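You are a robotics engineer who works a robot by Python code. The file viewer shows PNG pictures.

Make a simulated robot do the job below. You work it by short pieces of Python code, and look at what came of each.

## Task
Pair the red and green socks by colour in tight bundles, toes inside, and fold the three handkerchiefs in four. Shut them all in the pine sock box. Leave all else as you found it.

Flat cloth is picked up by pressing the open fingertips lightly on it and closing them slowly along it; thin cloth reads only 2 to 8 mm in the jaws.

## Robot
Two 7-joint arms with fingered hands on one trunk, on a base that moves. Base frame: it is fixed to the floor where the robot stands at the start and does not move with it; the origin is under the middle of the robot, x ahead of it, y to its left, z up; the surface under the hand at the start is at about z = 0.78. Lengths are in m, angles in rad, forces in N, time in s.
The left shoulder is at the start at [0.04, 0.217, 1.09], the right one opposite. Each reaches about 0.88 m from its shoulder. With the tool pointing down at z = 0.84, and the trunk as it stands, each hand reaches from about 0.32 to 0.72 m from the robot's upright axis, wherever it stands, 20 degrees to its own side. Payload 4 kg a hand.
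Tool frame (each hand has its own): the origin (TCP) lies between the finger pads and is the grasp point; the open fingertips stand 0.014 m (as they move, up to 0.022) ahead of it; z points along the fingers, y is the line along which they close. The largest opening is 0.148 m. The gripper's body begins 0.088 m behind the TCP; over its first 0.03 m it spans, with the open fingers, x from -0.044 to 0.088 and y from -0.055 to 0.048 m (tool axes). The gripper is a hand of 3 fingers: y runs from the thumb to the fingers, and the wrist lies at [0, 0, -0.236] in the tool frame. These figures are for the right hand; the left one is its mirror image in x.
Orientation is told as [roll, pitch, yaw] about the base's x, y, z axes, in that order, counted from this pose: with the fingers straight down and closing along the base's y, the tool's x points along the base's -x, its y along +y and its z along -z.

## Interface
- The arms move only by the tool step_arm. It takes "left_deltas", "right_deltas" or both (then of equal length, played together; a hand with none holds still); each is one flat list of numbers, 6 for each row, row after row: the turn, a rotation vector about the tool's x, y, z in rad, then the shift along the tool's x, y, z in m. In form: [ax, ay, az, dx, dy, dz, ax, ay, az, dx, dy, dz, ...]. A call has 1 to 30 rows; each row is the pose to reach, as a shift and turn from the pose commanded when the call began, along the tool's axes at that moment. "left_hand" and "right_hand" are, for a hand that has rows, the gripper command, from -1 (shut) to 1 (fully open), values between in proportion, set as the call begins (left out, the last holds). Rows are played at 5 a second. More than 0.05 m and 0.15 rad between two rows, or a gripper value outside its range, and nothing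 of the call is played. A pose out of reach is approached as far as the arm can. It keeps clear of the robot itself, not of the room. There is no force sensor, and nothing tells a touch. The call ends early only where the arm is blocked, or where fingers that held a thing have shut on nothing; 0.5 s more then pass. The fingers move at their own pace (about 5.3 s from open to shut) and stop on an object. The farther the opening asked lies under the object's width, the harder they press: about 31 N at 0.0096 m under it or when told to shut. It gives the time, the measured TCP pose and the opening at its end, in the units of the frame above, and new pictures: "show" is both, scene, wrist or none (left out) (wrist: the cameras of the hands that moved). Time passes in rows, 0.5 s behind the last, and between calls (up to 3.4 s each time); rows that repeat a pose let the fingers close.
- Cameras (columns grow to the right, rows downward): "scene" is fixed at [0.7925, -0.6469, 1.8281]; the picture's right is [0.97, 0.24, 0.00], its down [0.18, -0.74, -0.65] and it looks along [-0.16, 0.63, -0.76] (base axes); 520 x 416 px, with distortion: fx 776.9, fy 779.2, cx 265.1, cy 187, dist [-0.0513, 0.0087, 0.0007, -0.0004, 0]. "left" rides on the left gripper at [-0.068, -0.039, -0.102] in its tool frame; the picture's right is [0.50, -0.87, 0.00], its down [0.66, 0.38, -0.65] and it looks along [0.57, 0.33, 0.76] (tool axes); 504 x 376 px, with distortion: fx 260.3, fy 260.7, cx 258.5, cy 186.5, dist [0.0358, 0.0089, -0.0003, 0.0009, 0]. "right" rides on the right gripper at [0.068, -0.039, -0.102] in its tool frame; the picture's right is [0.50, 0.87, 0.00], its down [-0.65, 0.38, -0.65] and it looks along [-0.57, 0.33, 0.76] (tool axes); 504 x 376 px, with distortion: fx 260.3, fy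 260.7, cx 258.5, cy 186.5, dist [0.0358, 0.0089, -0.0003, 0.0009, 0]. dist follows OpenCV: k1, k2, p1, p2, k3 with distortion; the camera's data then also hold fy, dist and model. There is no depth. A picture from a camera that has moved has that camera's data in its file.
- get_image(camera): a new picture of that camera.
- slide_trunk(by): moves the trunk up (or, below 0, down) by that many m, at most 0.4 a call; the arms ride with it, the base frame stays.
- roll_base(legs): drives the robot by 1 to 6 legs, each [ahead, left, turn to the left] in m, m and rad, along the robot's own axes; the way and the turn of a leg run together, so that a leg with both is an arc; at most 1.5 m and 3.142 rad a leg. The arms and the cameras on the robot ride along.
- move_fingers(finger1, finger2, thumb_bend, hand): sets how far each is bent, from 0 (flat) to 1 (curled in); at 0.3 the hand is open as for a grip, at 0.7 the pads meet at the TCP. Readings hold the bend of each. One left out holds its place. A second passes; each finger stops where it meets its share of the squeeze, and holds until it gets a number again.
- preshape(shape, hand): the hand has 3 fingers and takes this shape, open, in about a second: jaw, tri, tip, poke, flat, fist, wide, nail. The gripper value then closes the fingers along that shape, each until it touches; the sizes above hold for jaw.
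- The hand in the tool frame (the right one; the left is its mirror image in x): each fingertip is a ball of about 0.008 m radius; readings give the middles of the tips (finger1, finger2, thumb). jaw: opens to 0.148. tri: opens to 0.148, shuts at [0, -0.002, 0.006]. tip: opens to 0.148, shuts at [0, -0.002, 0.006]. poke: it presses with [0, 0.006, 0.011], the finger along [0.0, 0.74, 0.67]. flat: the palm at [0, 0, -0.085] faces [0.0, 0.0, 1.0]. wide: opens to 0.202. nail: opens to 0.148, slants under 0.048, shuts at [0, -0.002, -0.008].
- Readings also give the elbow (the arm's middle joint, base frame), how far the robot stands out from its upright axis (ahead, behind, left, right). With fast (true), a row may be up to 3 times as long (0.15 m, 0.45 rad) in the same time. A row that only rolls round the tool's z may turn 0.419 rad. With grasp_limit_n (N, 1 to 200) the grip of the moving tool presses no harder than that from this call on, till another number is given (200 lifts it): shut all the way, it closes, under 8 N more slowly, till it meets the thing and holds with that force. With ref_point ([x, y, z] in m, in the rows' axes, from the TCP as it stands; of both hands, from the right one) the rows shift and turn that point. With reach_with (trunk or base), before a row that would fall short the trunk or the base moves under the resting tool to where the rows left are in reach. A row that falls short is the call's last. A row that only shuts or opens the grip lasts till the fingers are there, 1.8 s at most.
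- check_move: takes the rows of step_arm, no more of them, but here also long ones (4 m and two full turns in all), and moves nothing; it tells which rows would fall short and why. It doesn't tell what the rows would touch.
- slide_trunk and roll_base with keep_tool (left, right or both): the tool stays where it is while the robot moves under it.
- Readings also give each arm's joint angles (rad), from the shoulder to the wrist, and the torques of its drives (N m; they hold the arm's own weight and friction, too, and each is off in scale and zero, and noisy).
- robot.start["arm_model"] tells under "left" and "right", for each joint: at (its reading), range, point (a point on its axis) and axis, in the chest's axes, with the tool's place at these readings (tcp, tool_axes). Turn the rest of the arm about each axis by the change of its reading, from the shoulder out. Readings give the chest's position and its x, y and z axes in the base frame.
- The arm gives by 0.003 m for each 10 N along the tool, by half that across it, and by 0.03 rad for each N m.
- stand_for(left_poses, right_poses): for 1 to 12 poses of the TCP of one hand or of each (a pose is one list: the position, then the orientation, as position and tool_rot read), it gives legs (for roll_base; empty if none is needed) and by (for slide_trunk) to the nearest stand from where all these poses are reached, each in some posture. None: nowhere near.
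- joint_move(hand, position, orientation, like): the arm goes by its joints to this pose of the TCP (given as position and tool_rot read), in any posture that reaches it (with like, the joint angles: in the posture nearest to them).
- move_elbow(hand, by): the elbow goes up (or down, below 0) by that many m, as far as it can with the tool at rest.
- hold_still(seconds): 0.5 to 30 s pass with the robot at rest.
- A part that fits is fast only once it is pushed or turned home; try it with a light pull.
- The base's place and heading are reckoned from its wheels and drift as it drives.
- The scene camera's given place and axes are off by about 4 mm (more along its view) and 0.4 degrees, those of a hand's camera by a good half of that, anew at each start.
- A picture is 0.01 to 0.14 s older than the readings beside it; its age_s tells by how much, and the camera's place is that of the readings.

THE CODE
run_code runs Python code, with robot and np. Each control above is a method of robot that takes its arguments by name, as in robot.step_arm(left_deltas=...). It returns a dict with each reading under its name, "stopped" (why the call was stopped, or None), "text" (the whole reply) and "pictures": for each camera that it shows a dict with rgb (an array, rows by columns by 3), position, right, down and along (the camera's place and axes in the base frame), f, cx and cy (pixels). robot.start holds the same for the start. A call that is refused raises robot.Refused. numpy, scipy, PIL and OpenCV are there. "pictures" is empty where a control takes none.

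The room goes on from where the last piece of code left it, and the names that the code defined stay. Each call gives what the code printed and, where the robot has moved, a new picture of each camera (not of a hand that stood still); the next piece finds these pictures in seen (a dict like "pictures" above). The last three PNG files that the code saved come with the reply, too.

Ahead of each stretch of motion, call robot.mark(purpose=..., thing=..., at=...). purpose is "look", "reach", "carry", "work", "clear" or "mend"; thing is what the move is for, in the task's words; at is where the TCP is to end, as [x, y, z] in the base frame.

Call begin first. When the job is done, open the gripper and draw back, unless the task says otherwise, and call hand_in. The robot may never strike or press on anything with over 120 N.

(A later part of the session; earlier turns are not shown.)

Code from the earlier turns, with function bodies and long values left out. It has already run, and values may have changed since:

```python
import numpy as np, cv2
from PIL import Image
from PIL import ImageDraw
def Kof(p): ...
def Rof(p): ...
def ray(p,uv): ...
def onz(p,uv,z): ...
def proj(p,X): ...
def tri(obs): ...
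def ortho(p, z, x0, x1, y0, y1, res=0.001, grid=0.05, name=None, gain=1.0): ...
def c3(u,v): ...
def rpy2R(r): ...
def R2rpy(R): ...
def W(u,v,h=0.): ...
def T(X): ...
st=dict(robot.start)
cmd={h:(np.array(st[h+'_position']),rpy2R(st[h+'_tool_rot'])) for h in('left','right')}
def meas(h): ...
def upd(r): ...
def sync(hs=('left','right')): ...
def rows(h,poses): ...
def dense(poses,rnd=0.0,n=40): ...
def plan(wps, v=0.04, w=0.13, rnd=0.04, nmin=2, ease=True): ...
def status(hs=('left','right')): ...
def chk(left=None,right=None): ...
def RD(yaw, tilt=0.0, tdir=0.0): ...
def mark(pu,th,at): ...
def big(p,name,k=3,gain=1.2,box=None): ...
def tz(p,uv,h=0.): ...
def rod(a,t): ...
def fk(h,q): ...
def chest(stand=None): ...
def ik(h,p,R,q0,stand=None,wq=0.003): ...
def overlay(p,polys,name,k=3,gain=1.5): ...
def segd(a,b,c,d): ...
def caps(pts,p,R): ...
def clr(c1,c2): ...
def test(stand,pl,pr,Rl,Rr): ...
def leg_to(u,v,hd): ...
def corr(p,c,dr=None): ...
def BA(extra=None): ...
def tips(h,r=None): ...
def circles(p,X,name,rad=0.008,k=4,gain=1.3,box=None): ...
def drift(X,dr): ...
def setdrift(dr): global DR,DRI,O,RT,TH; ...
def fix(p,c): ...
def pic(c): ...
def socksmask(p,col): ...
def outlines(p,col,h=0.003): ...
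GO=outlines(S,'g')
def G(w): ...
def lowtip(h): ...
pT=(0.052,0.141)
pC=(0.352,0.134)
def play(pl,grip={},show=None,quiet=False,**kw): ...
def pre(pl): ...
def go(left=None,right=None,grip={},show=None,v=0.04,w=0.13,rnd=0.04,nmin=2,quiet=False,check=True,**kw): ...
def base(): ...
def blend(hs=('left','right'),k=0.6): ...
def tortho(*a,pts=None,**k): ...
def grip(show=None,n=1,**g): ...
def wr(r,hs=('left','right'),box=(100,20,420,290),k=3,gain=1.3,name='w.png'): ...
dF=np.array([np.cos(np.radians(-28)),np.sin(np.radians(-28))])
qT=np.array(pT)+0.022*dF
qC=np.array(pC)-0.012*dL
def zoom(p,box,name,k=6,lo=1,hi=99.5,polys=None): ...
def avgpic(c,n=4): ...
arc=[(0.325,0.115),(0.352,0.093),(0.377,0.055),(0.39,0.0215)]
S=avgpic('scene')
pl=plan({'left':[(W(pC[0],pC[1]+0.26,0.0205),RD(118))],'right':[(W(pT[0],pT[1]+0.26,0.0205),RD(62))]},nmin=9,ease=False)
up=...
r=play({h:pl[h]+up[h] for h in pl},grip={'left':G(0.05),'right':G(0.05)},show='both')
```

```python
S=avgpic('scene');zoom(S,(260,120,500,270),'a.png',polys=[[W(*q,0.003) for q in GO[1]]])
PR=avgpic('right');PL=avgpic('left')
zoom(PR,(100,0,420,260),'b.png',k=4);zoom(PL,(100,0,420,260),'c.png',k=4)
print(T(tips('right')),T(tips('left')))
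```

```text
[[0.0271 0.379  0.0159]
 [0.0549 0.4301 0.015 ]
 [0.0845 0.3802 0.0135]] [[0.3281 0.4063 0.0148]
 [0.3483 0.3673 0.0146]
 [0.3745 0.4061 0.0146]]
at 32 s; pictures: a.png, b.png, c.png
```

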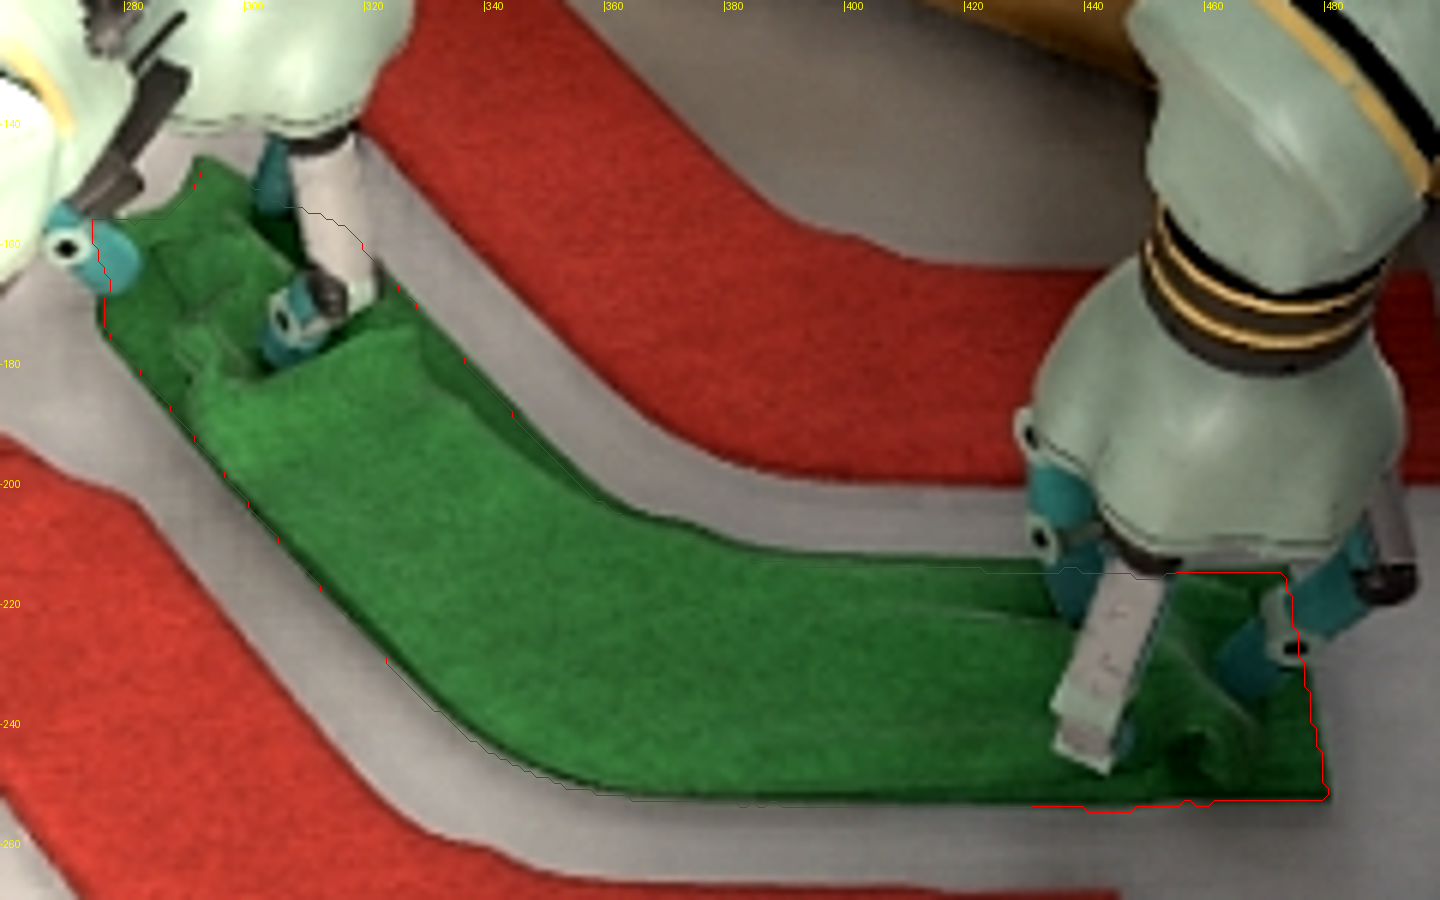

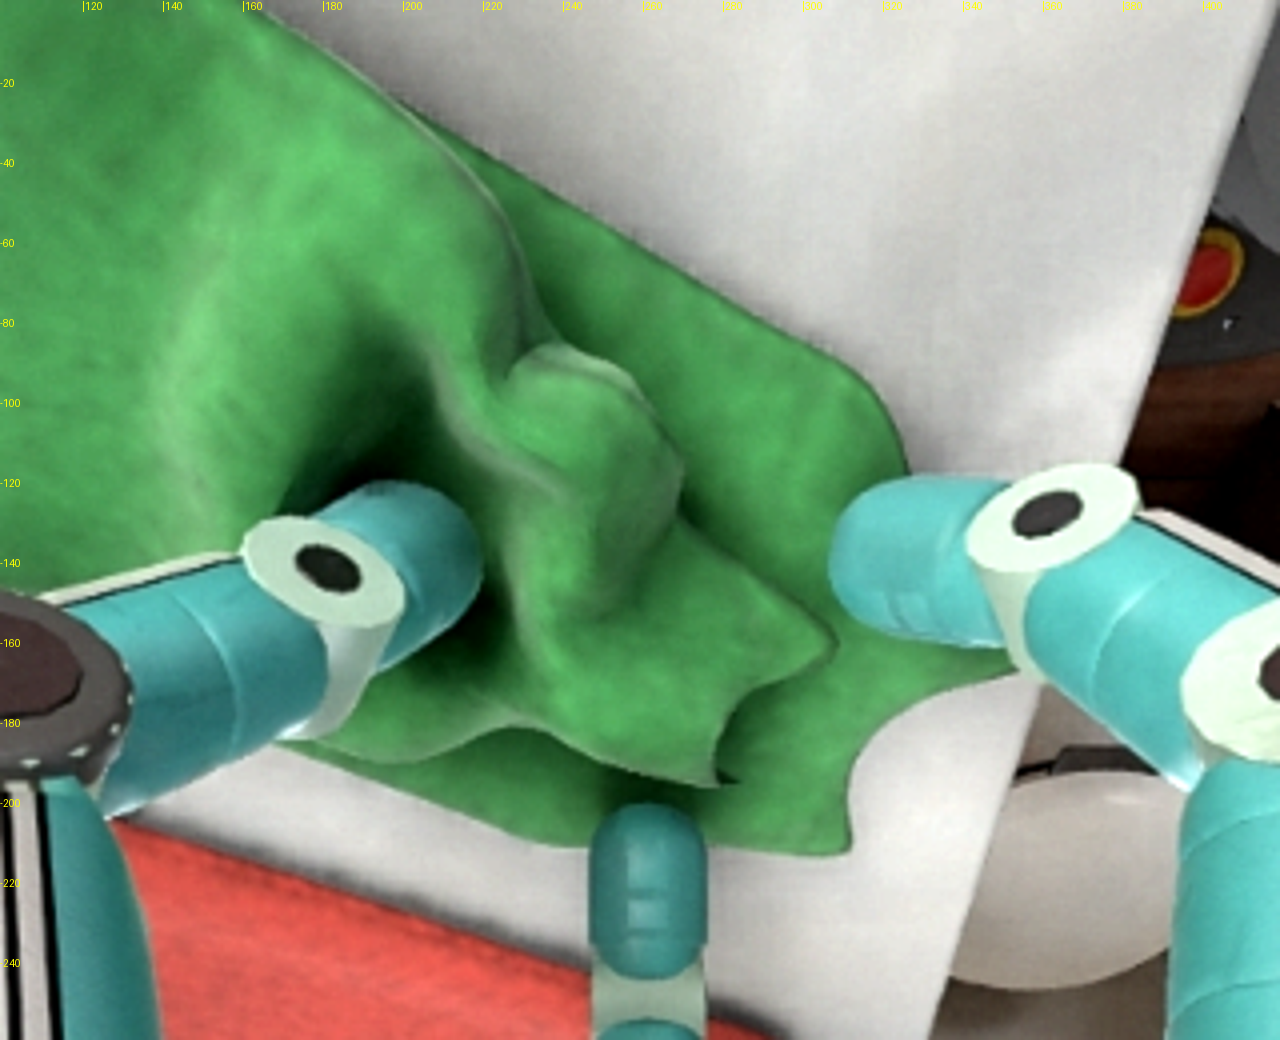

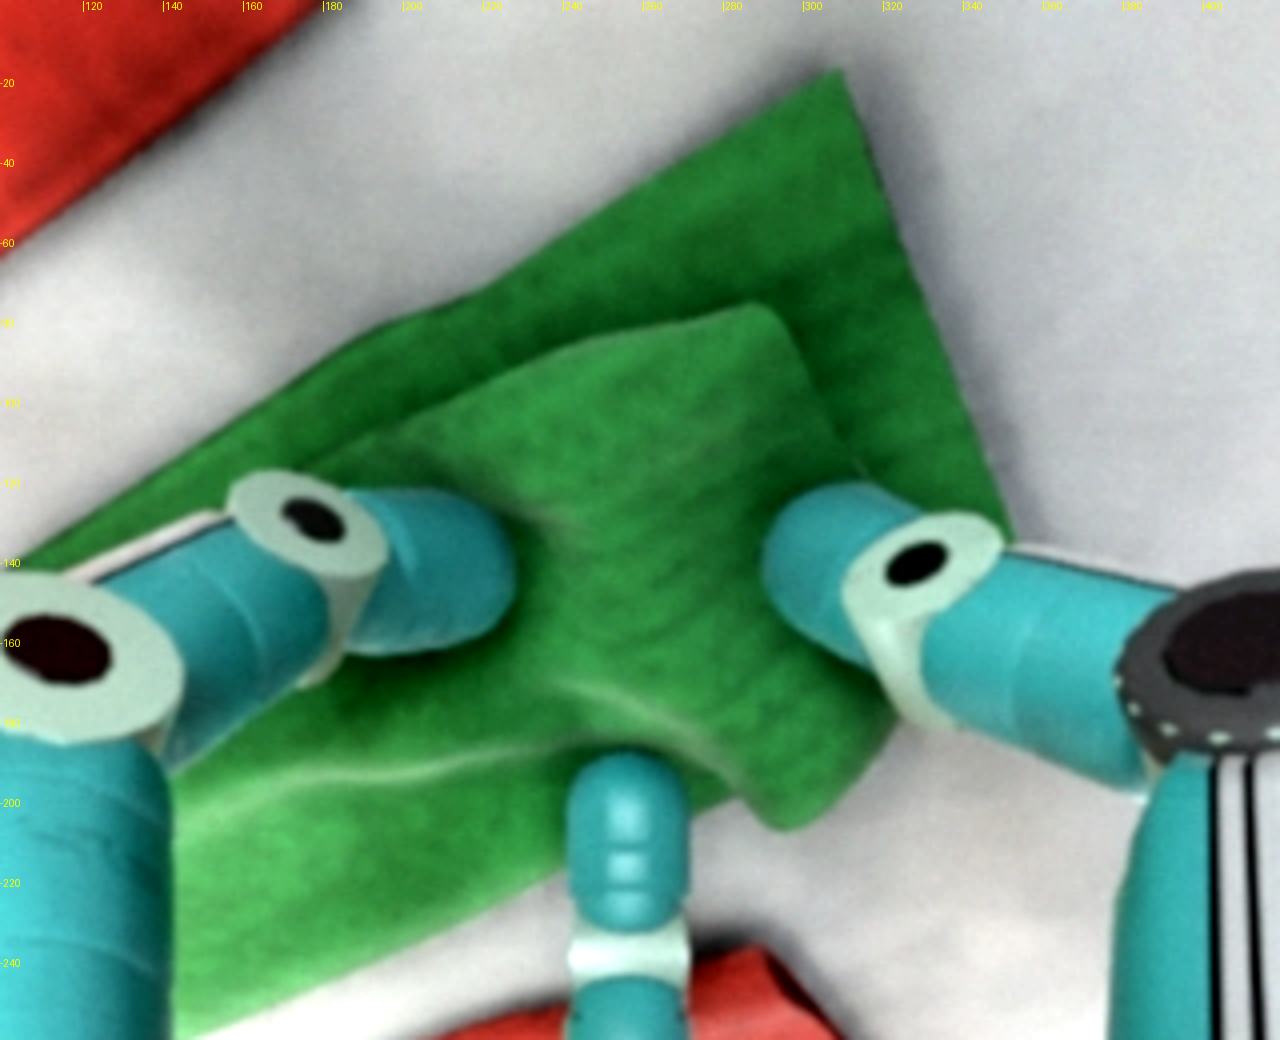

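```python
def P2(p,h): return W(p[0],p[1],h)
a0=np.array([0.0585,0.3955]);a1=a0+0.018*dF
mark('reach','green socks, toes',P2(a1,0.016))
pl={'right':[(P2(a0,0.018),RD(62)),(P2(a0,0.0155),RD(62))],'left':[(W(0.35,0.393,0.026),RD(118)),(W(0.35,0.393,0.04),RD(118))]}
pl2={'right':[(P2(a0+(a1-a0)*s,0.0155),RD(62)) for s in np.linspace(0.1,1,10)],'left':[(W(0.35+0.02*s,0.393+0.06*s,0.04+0.08*np.sin(s*np.pi/2)),RD(118)) for s in np.linspace(0.1,1,10)]}
print(pre({h:pl[h]+pl2[h] for h in pl}))
```

```text
True
at 32 s; pictures: scene
```

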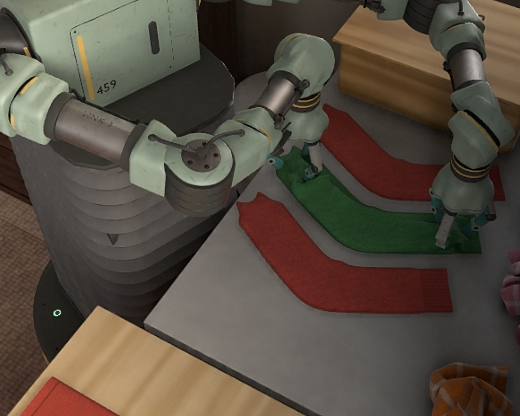

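```python
play(pl);print(lowtip('right'))
r=play(pl2,grip={'right':-1},show='both');print(st['right_fingertips'])
S=avgpic('scene');zoom(S,(260,120,500,270),'a.png');wr(r)
```

```text
right T [0.0579 0.3956 0.0178] err mm [-0.6  0.3  2.3] rot err 0.005 w 0.0508 q [1.375, -0.408, -1.623, 1.595, -2.389, 1.95, 1.48] elb [0.0386 0.1153 0.247 ]
left T [0.3492 0.3929 0.04  ] err mm [-0.7  0.2 -0. ] rot err 0.005 w 0.0495 q [1.471, 0.86, -1.532, 1.522, -2.224, 1.852, 0.939] elb [0.1795 0.6171 0.286 ]
[0.005  0.0045 0.0049]
right T [0.0737 0.3879 0.0175] err mm [-0.4  1.   2. ] rot err 0.006 w 0.0092 q [1.386, -0.389, -1.62, 1.564, -2.374, 1.932, 1.431] elb [0.0396 0.1083 0.249 ]
left T [0.3703 0.4536 0.1196] err mm [ 0.5  0.5 -0.4] rot err 0.005 w 0.05 q [1.665, 0.951, -1.587, 1.445, -2.192, 2.007, 0.695] elb [0.165  0.6463 0.333 ]
[[0.0076, 0.0029, 0.0045], [-0.0083, 0.0042, 0.0056], [0.0002, -0.0124, 0.0036]]
at 36 s; pictures: scene, right, left, a.png, w.png
```

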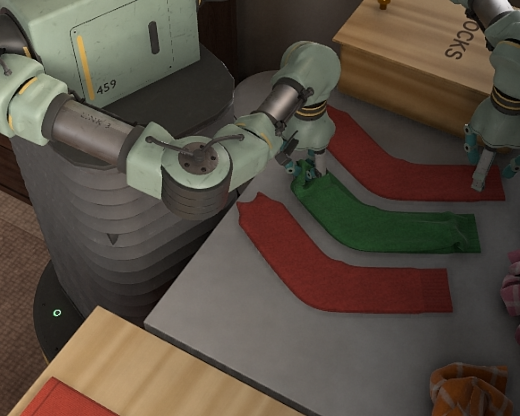

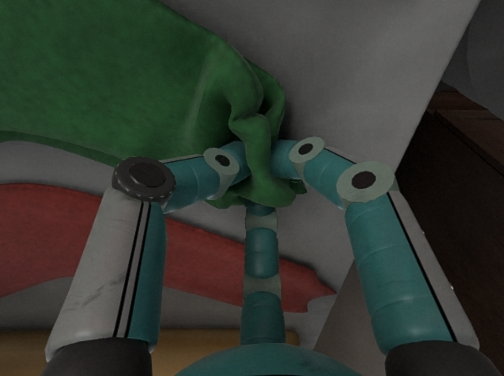

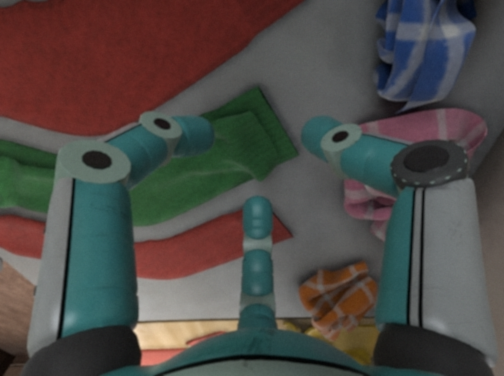

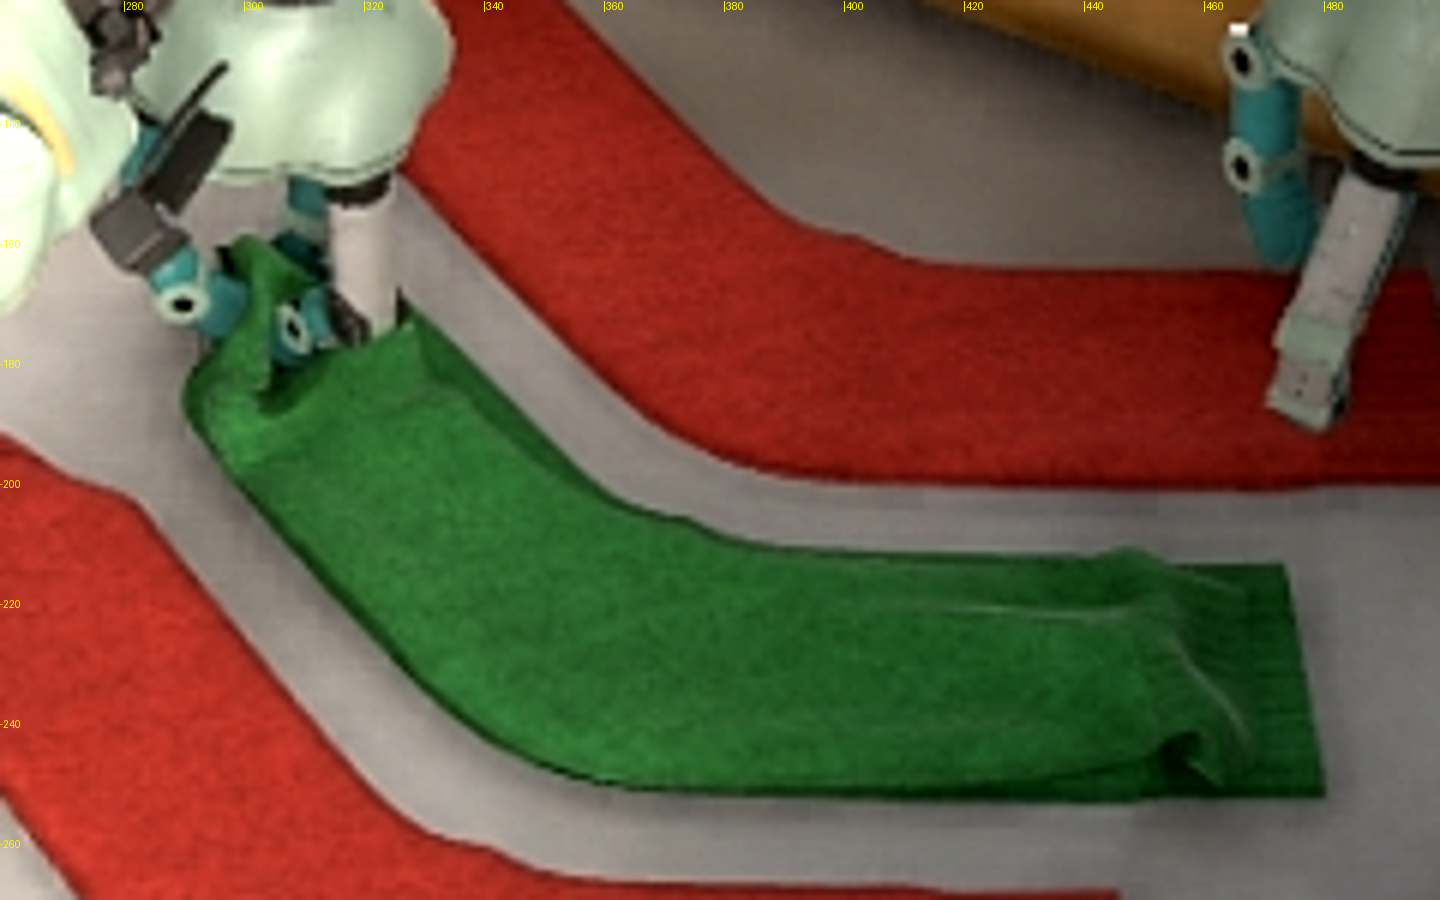

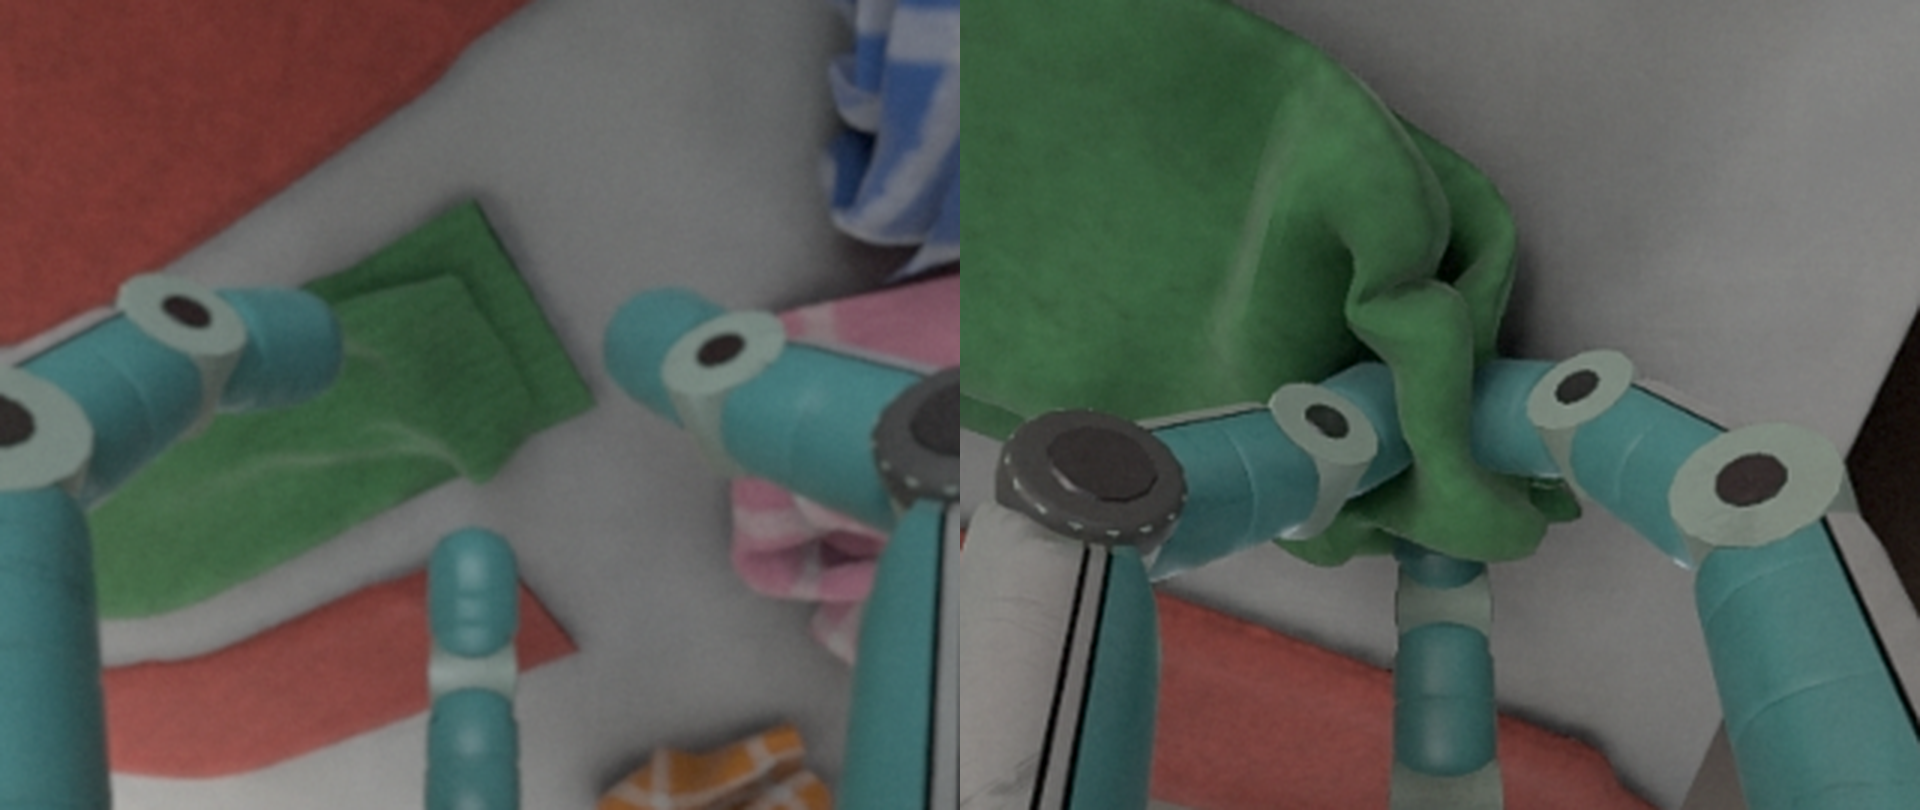

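```python
def flip_path(p0,h0,d,dist,h1,H,yaw,t0,t1,az,n=8):
    out=[]
    for a in np.linspace(0,np.pi,n+1)[1:]:
        s=(1-np.cos(a))/2
        out.append((P2(np.array(p0)+d*dist*s,h0+(h1-h0)*s+H*np.sin(a)),RD(yaw,t0+(t1-t0)*a/np.pi,az)))
    return out
wp=flip_path(a1,0.0175,dF,0.108,0.032,0.048,62,0,-22,-28)
mark('work','green socks, roll from the toes',wp[-1][0])
r=go(right=wp,v=0.016,w=0.06,rnd=0,show='both')
S=avgpic('scene');zoom(S,(260,120,500,270),'a.png');wr(r,box=(0,0,504,376),k=2)
```

```text
right T [0.1702 0.3374 0.0321] err mm [0.7 0.9 0.1] rot err 0.01 w 0.0097 q [1.414, -0.365, -1.543, 0.899, -2.007, 1.969, 0.723] elb [0.0426 0.0977 0.26  ]
at 39 s; pictures: scene, right, a.png
```

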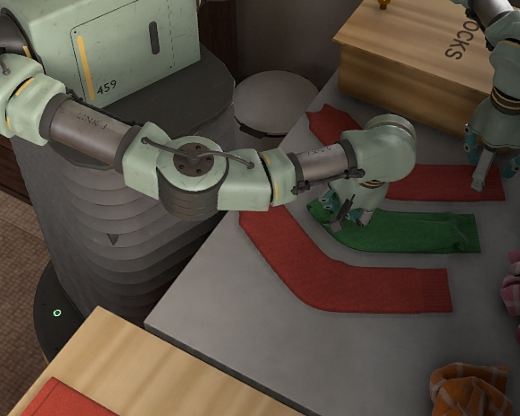

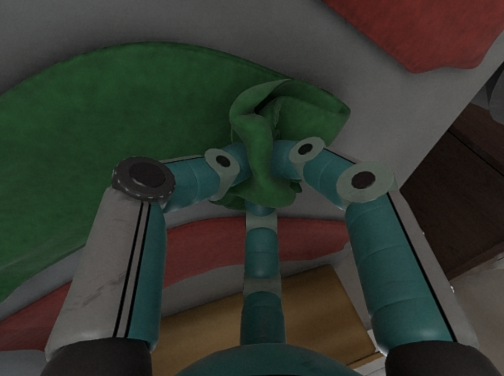

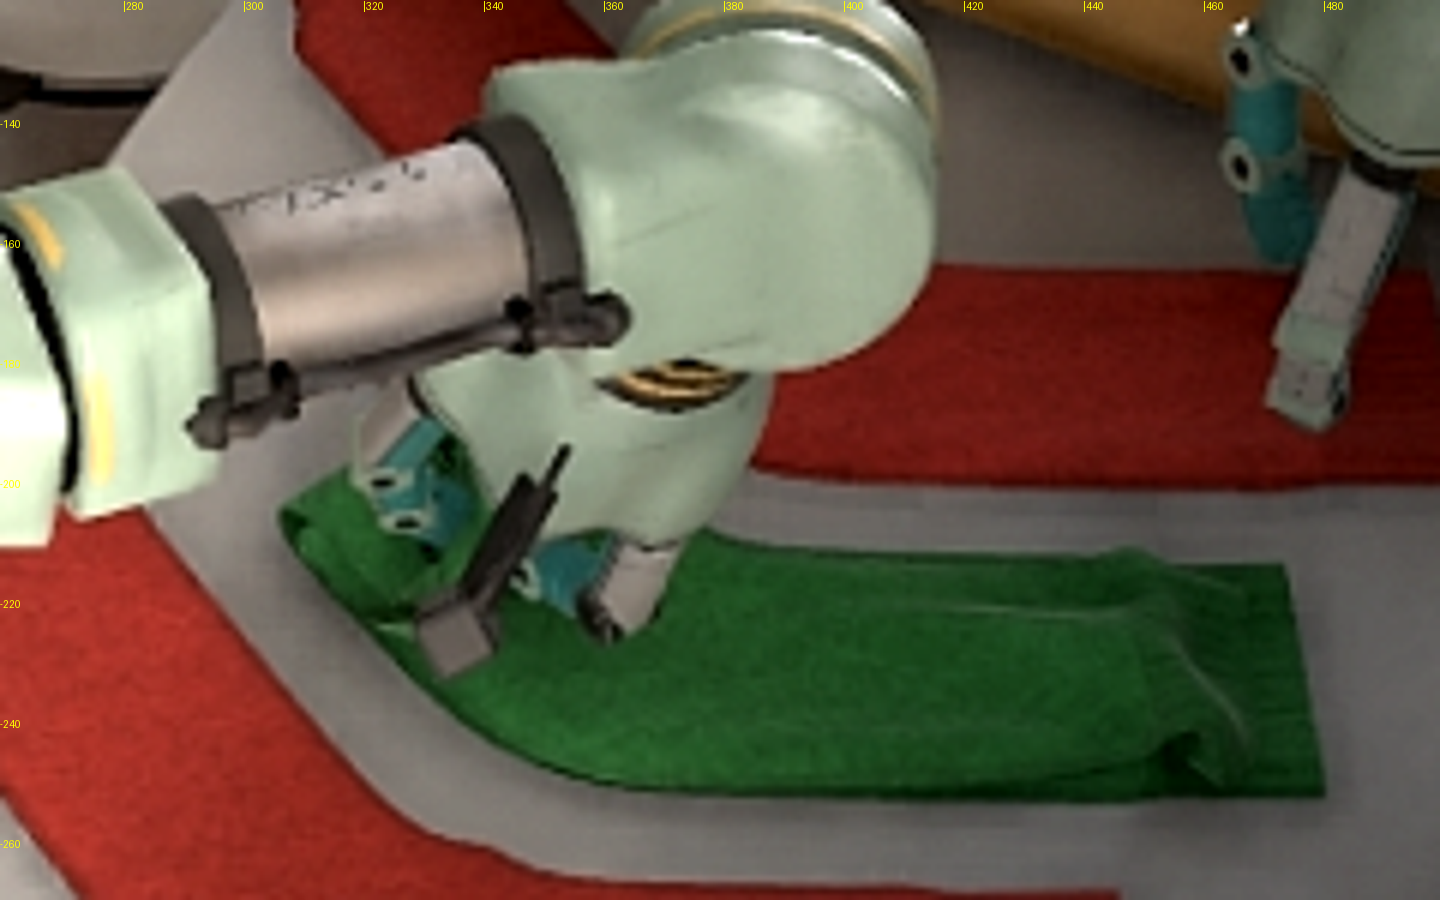

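```python
def release(h,w,nhold,wps,**k):
    pl=plan({h:wps},v=k.pop('v',0.02),w=k.pop('wv',0.09),rnd=k.pop('rnd',0.02))
    pl={h:[cmd[h]]*nhold+pl[h]}
    if not pre(pl): raise RuntimeError('not in reach; nothing moved')
    return play(pl,grip={h:G(w)},**k)
p,R=cmd['right']
mark('reach','green socks, roll from the toes',W(0.125,0.36,0.08))
r=release('right',0.05,4,[(p-R[:,2]*0.035,R),(W(0.125,0.36,0.085),RD(62))],show='both')
S=avgpic('scene');zoom(S,(260,120,500,270),'a.png');PR=avgpic('right');zoom(PR,(60,0,440,300),'b.png',k=4)
tortho(PR,0.012,0.05,0.27,0.24,0.46,res=0.0003,grid=0.02,name='c.png',gain=1.6)
```

```text
right T [0.1252 0.3602 0.0848] err mm [ 0.3  0.2 -0.2] rot err 0.01 w 0.05 q [1.546, -0.34, -1.524, 1.459, -2.251, 1.97, 1.255] elb [0.0466 0.0874 0.304 ]
at 43 s; pictures: scene, right, a.png, b.png, c.png
```

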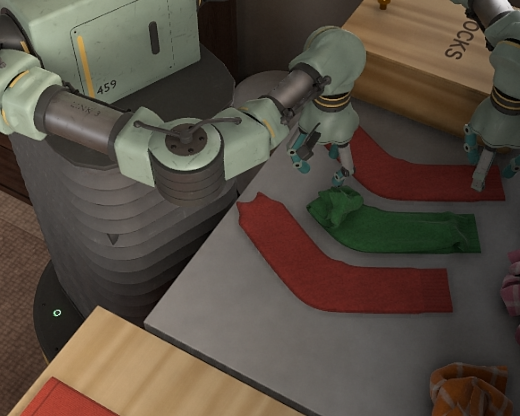

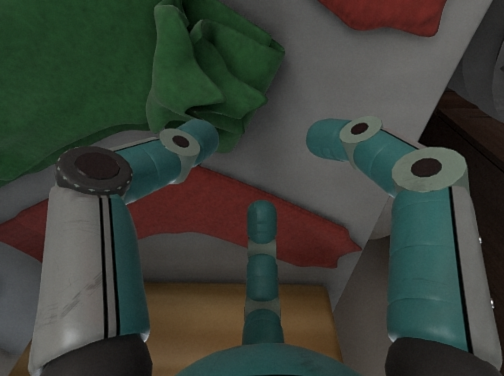

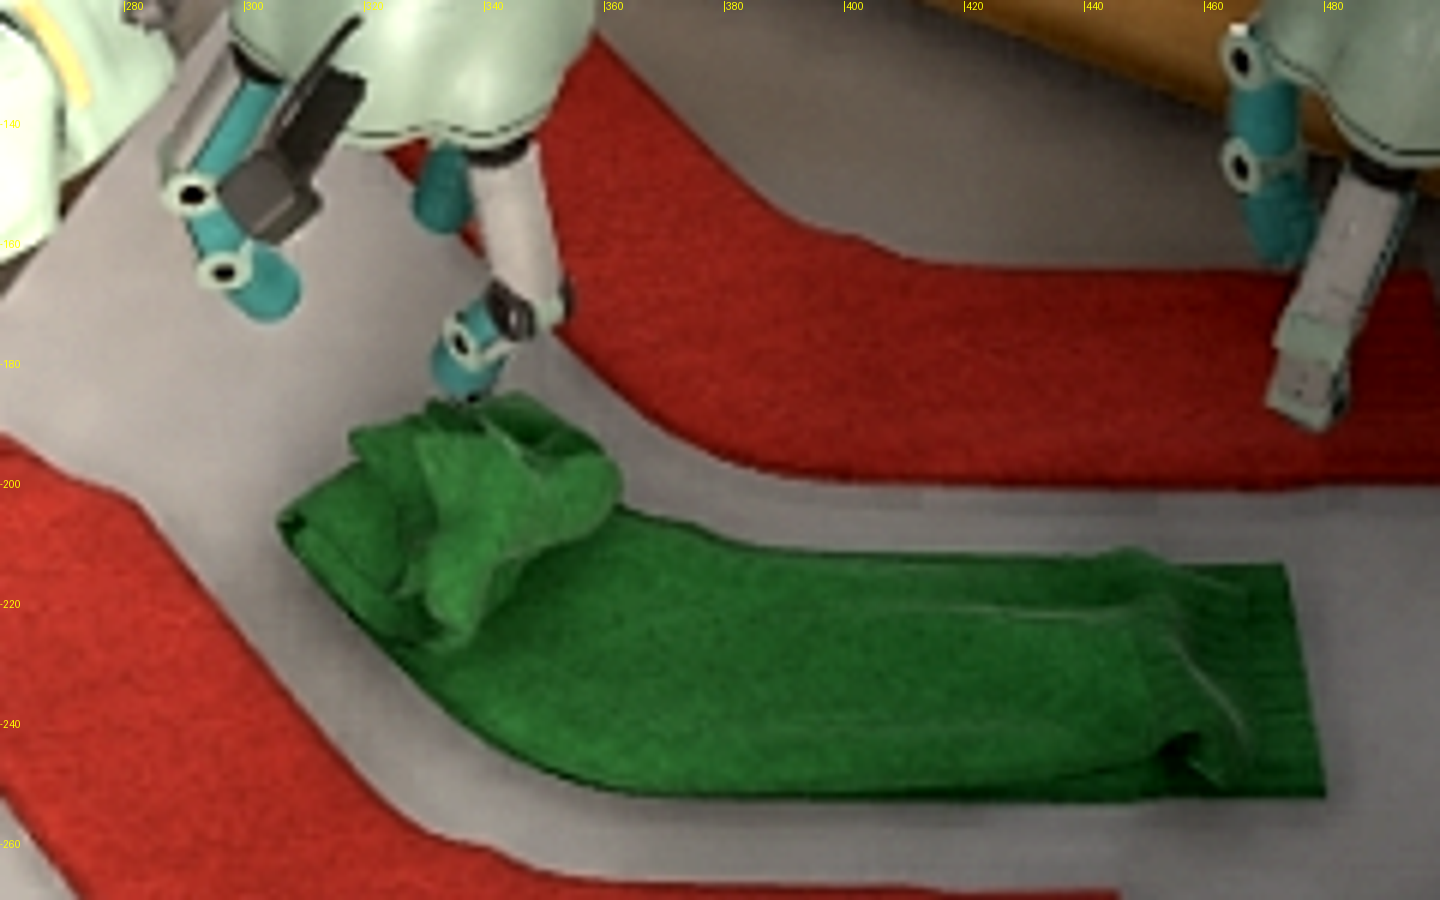

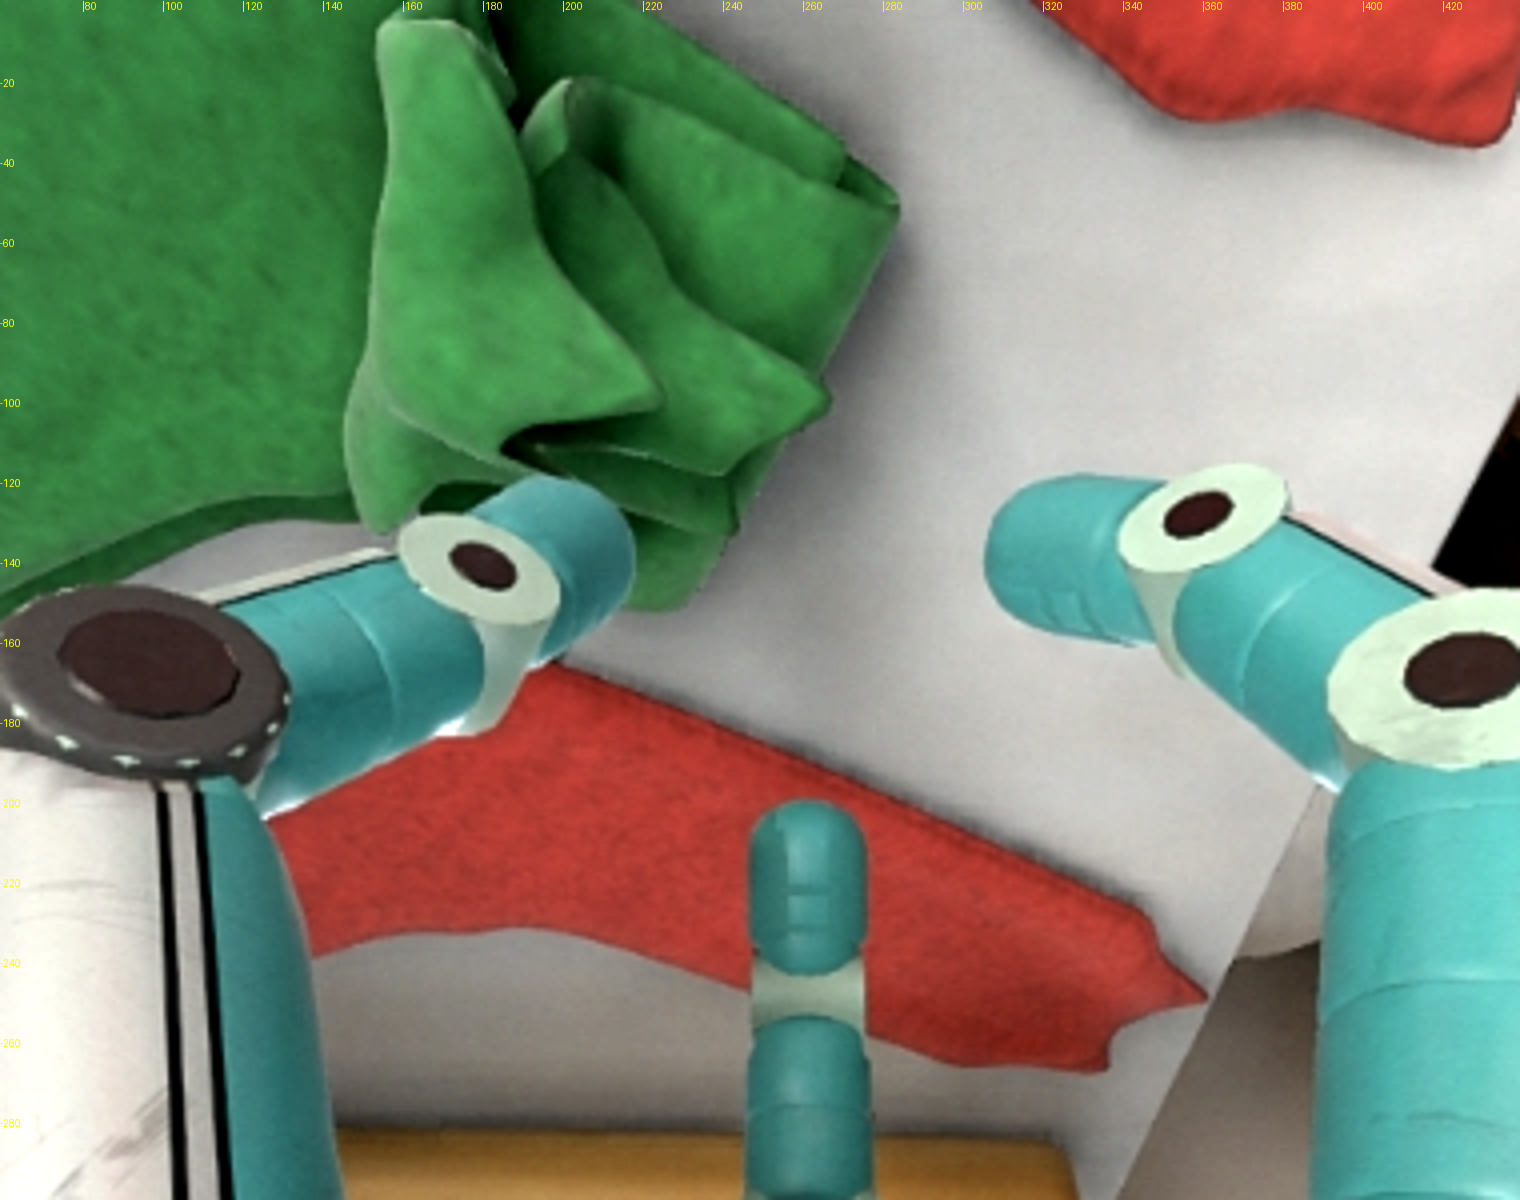

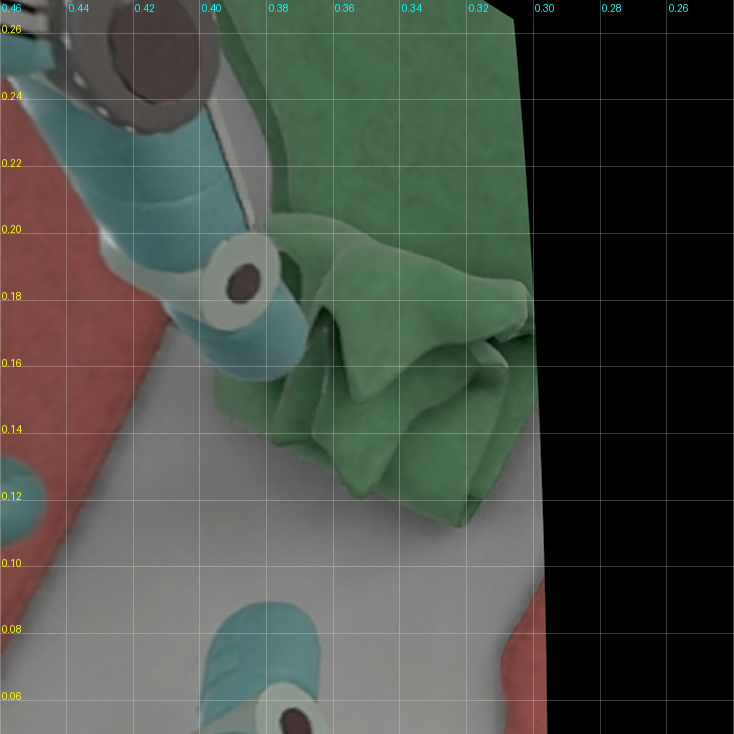

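```python
e=np.array([0.130,0.358]);b0=e+0.007*dF
wpL=[(W(0.25,0.42,0.14),RD(90,5,-28)),(P2(b0-0.012*dF,0.08),RD(62,18,-28)),(P2(b0,0.019),RD(62,18,-28))]
wpR=[(W(0.12,0.22,0.13),RD(62)),(W(0.13,0.10,0.15),RD(62)),(W(0.13,0.09,0.15),RD(62))]
pl=plan({'left':wpL,'right':wpR},v=0.03,w=0.1);print(len(pl['left']),pre(pl))
qL=np.array(st['left_joint angles']);qR=np.array(st['right_joint angles'])
def simu(pl,stand=None):
    q={h:np.array(st[h+'_joint angles']) for h in('left','right')};n=len(next(iter(pl.values())));out=[]
    for i in range(n):
        C={};E=[]
        for h in q:
            p,R=pl[h][i] if h in pl else cmd[h]
            q[h],er,pts=ik(h,p,R,q[h],stand);C[h]=caps(pts,p,R);E.append(round(er*1000))
        out.append((*E,round(1000*clr(C['left'],C['right']))))
    print(out);print(q)
simu(pl)
```

```text
left hand would fall short: row 11, 12, 13, 14, 15 (row 11: joint 4 at its end (1 is at the shoulder); short by 0.012 m and 0.035 rad; the last pose is in reach with the trunk moved by 0.15 m; with reach_with the robot looks for a place from which the rows are in reach)
15 False
[(0, 0, 124), (0, 0, 132), (0, 0, 127), (0, 0, 122), (0, 0, 121), (0, 0, 126), (0, 0, 126), (0, 0, 127), (0, 0, 132), (0, 0, 142), (14, 0, 153), (26, 0, 163), (26, 0, 172), (21, 0, 177), (18, 0, 180)]
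{'left': array([ 1.5595,  0.9352, -1.8532,  2.4733, -2.5476,  1.6334,  1.0098]), 'right': array([ 1.6956,  0.3319, -1.4957,  1.7869, -2.1102,  2.0343,  0.8916])}
at 43 s; pictures: scene
```

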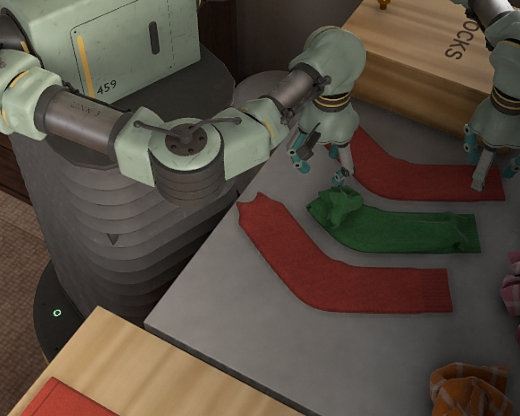

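```python
def reachm(h,p,R,stand):
    # margin (m) of the wrist to the inner and outer reach, and shoulder-joint check
    pc,Rc=chest(stand);w=Rc.T@(p-R[:,2]*0.236-pc);s=np.array([0.035,0.2156 if h=='left' else -0.2175,-0.005])
    d=w-s;L=np.linalg.norm(d)
    a,b=0.366,0.279;ca=np.clip((a*a+L*L-b*b)/(2*a*L),-1,1)
    az=np.arctan2(d[1],d[0])*(1 if h=='left' else -1)
    return min(0.635-L,L-0.26,(az+np.arccos(ca)+0.40)*0.4,np.hypot(w[0],w[1])-0.29)
tasks={'Gb0':('right',W(0.136,0.355,0.019),RD(62,18,-28)),'Gb0up':('right',W(0.125,0.36,0.08),RD(62,18,-28)),'Gb1':('right',W(0.26,0.35,0.04),RD(118,-15,28)),'Gd':('right',W(0.38,0.41,0.05),RD(118)),
'Rt0':('left',W(0.052,0.531,0.015),RD(62)),'Rc0':('right',W(0.352,0.524,0.015),RD(118)),'Rt1':('left',W(0.052,0.27,0.02),RD(62)),'Rc1':('right',W(0.352,0.26,0.02),RD(118)),
'Rb0':('right',W(0.136,0.225,0.019),RD(62,18,-28)),'Rd':('right',W(0.38,0.28,0.05),RD(118)),'box':('left',W(0.2,0.75,0.2),RD(90))}
res=[]
for u in(-0.27,-0.29,-0.31,-0.33):
  for v in np.arange(0.3,0.52,0.02):
    for hd in range(0,36,5):
        m={k:reachm(*t,(u,v,hd,1.094)) for k,t in tasks.items()};res.append((min(m.values()),u,round(v,2),hd,m))
res.sort(key=lambda x:-x[0])
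for x in res[:8]:print(round(x[0],3),x[1:4],{k:round(1000*a) for k,a in x[4].items()})
```

```text
-0.002 (-0.27, np.float64(0.32), 25) {'Gb0': 59, 'Gb0up': 49, 'Gb1': 114, 'Gd': 42, 'Rt0': 95, 'Rc0': 2, 'Rt1': 3, 'Rc1': 119, 'Rb0': -2, 'Rd': 89, 'box': 48}
-0.002 (-0.27, np.float64(0.38), 15) {'Gb0': 52, 'Gb0up': 41, 'Gb1': 101, 'Gd': 29, 'Rt0': 66, 'Rc0': -2, 'Rt1': -1, 'Rc1': 94, 'Rb0': 12, 'Rd': 66, 'box': 105}
-0.005 (-0.27, np.float64(0.34), 20) {'Gb0': 55, 'Gb0up': 45, 'Gb1': 104, 'Gd': 32, 'Rt0': 84, 'Rc0': -5, 'Rt1': 12, 'Rc1': 105, 'Rb0': 8, 'Rd': 76, 'box': 74}
-0.009 (-0.29, np.float64(0.3), 30) {'Gb0': 82, 'Gb0up': 73, 'Gb1': 106, 'Gd': 34, 'Rt0': 123, 'Rc0': -7, 'Rt1': -9, 'Rc1': 113, 'Rb0': 6, 'Rd': 83, 'box': 4}
-0.009 (-0.27, np.float64(0.44), 5) {'Gb0': 55, 'Gb0up': 44, 'Gb1': 82, 'Gd': 11, 'Rt0': 45, 'Rc0': -9, 'Rt1': -2, 'Rc1': 63, 'Rb0': 37, 'Rd': 36, 'box': 155}
-0.01 (-0.27, np.float64(0.36), 20) {'Gb0': 53, 'Gb0up': 42, 'Gb1': 112, 'Gd': 40, 'Rt0': 75, 'Rc0': 6, 'Rt1': -10, 'Rc1': 109, 'Rb0': 0, 'Rd': 80, 'box': 80}
-0.01 (-0.27, np.float64(0.4), 10) {'Gb0': 52, 'Gb0up': 41, 'Gb1': 89, 'Gd': 17, 'Rt0': 58, 'Rc0': -10, 'Rt1': 9, 'Rc1': 78, 'Rb0': 26, 'Rd': 50, 'box': 128}
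-0.01 (-0.27, np.float64(0.3), 30) {'Gb0': 63, 'Gb0up': 54, 'Gb1': 123, 'Gd': 51, 'Rt0': 106, 'Rc0': 8, 'Rt1': -5, 'Rc1': 132, 'Rb0': -10, 'Rd': 102, 'box': 22}
at 43 s; pictures: none, as the robot has not moved
```

```python
mark('clear','green socks',W(0.17,0.57,0.2))
go(left=[(W(0.3,0.49,0.19),RD(105)),(W(0.17,0.57,0.2),RD(90))],v=0.035)
mark('reach','green socks, roll from the toes',cmd['right'][0])
r=upd(robot.roll_base(legs=[leg_to(-0.272,0.37,17)],keep_tool='both'));base();status();print([k+': '+str(r[k]) for k in r if k not in robot.start])
S=avgpic('scene');circles(S,np.r_[tips('left'),tips('right')],'a.png',box=(230,0,500,260))
```

```text
left T [0.1697 0.5712 0.1997] err mm [ 0.1  1.2 -0.3] rot err 0.003 w 0.05 q [2.046, 1.497, -1.616, 2.187, -2.218, 2.428, 0.187] elb [0.0249 0.7914 0.336 ]
base [-0.2658  0.3729] 17.7 chest z 1.0949
left T [0.1668 0.5745 0.1996] err mm [-1.8  5.2 -0.4] rot err 0.006 w 0.05 q [1.834, 0.36, -1.531, 1.717, -2.011, 2.056, 0.377] elb [-0.0045  0.7851  0.406 ]
right T [0.1233 0.3626 0.0846] err mm [-0.9  3.  -0.4] rot err 0.013 w 0.05 q [1.459, 0.648, -1.4, 2.302, -2.299, 2.094, 1.716] elb [0.1861 0.0794 0.283 ]
[]
at 51 s; pictures: scene, left, a.png
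```

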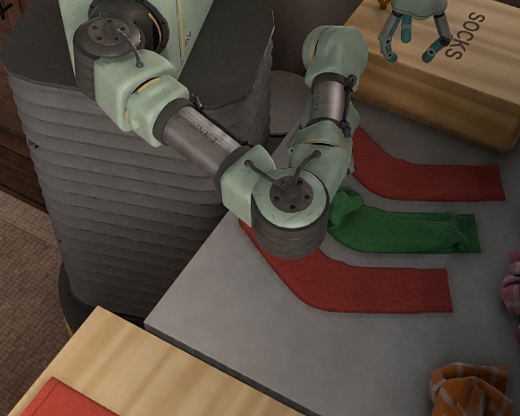

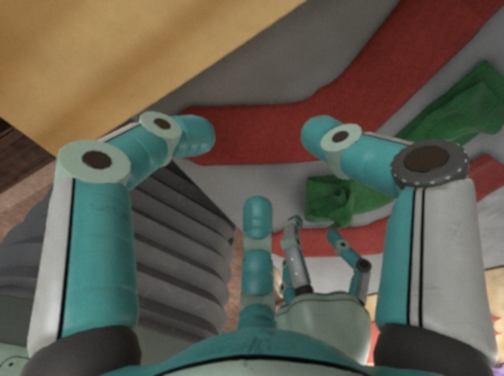

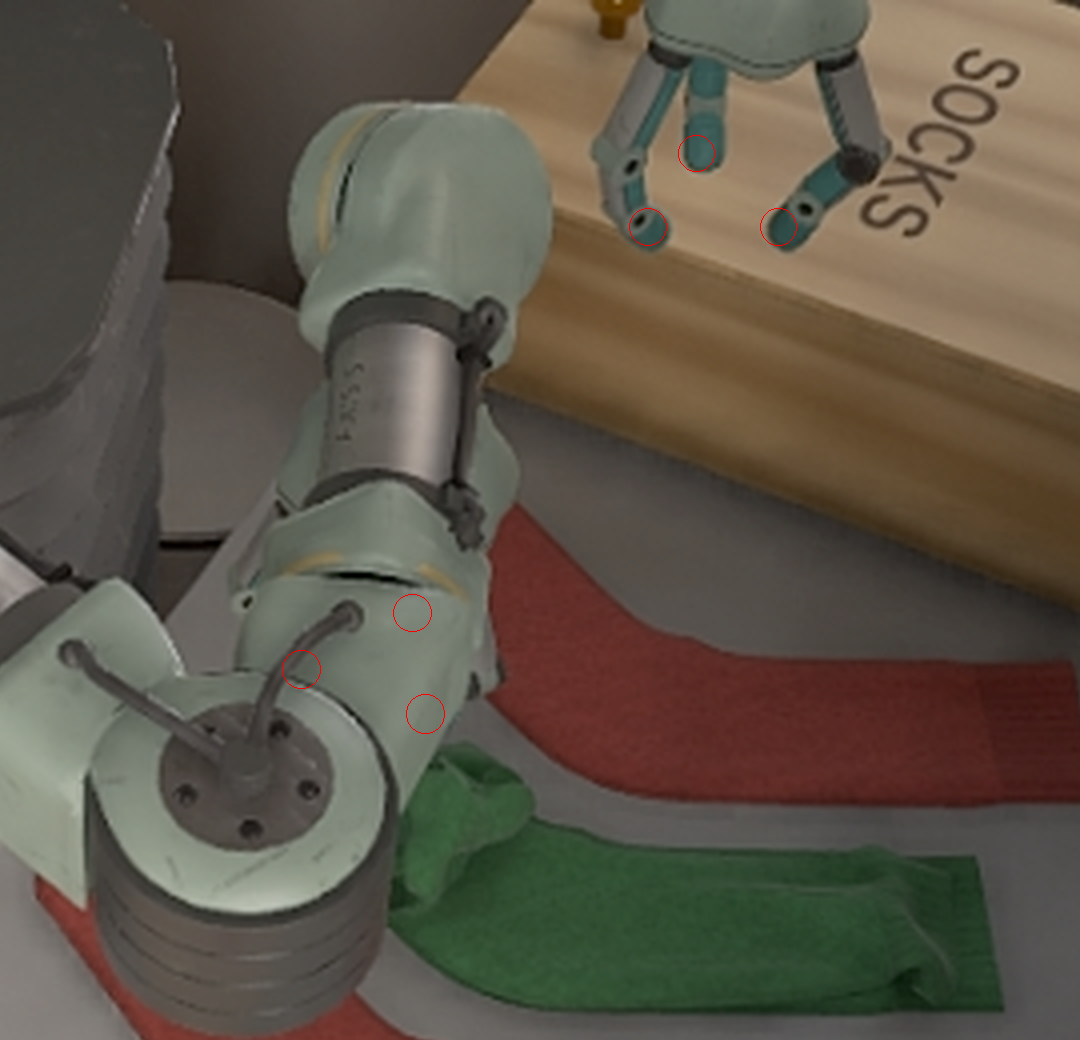

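```python
setdrift(DR+[0.002,0.0005,0]);sync()
mark('reach','green socks, roll from the toes',P2(b0,0.019))
r=go(right=[(P2(b0-0.012*dF,0.06),RD(62,16,-28)),(P2(b0,0.0195),RD(62,18,-28))],v=0.015,w=0.07,show='both')
print(lowtip('right'),T(tips('right')),st['right_joint torques'])
wr(r,box=(60,20,440,300))
```

```text
right T [0.1356 0.3548 0.0212] err mm [-0.5  0.2  1.7] rot err 0.004 w 0.0503 q [1.518, 0.499, -1.787, 2.37, -2.66, 2.119, 1.962] elb [0.1976 0.1341 0.289 ]
[0.0026 0.0022 0.0169] [[0.1103 0.3352 0.0106]
 [0.1368 0.3859 0.0102]
 [0.1646 0.3396 0.0249]] [12.93, 1.1, 5.04, 0.65, -0.47, 0.02, -0.15]
at 54 s; pictures: scene, right
```

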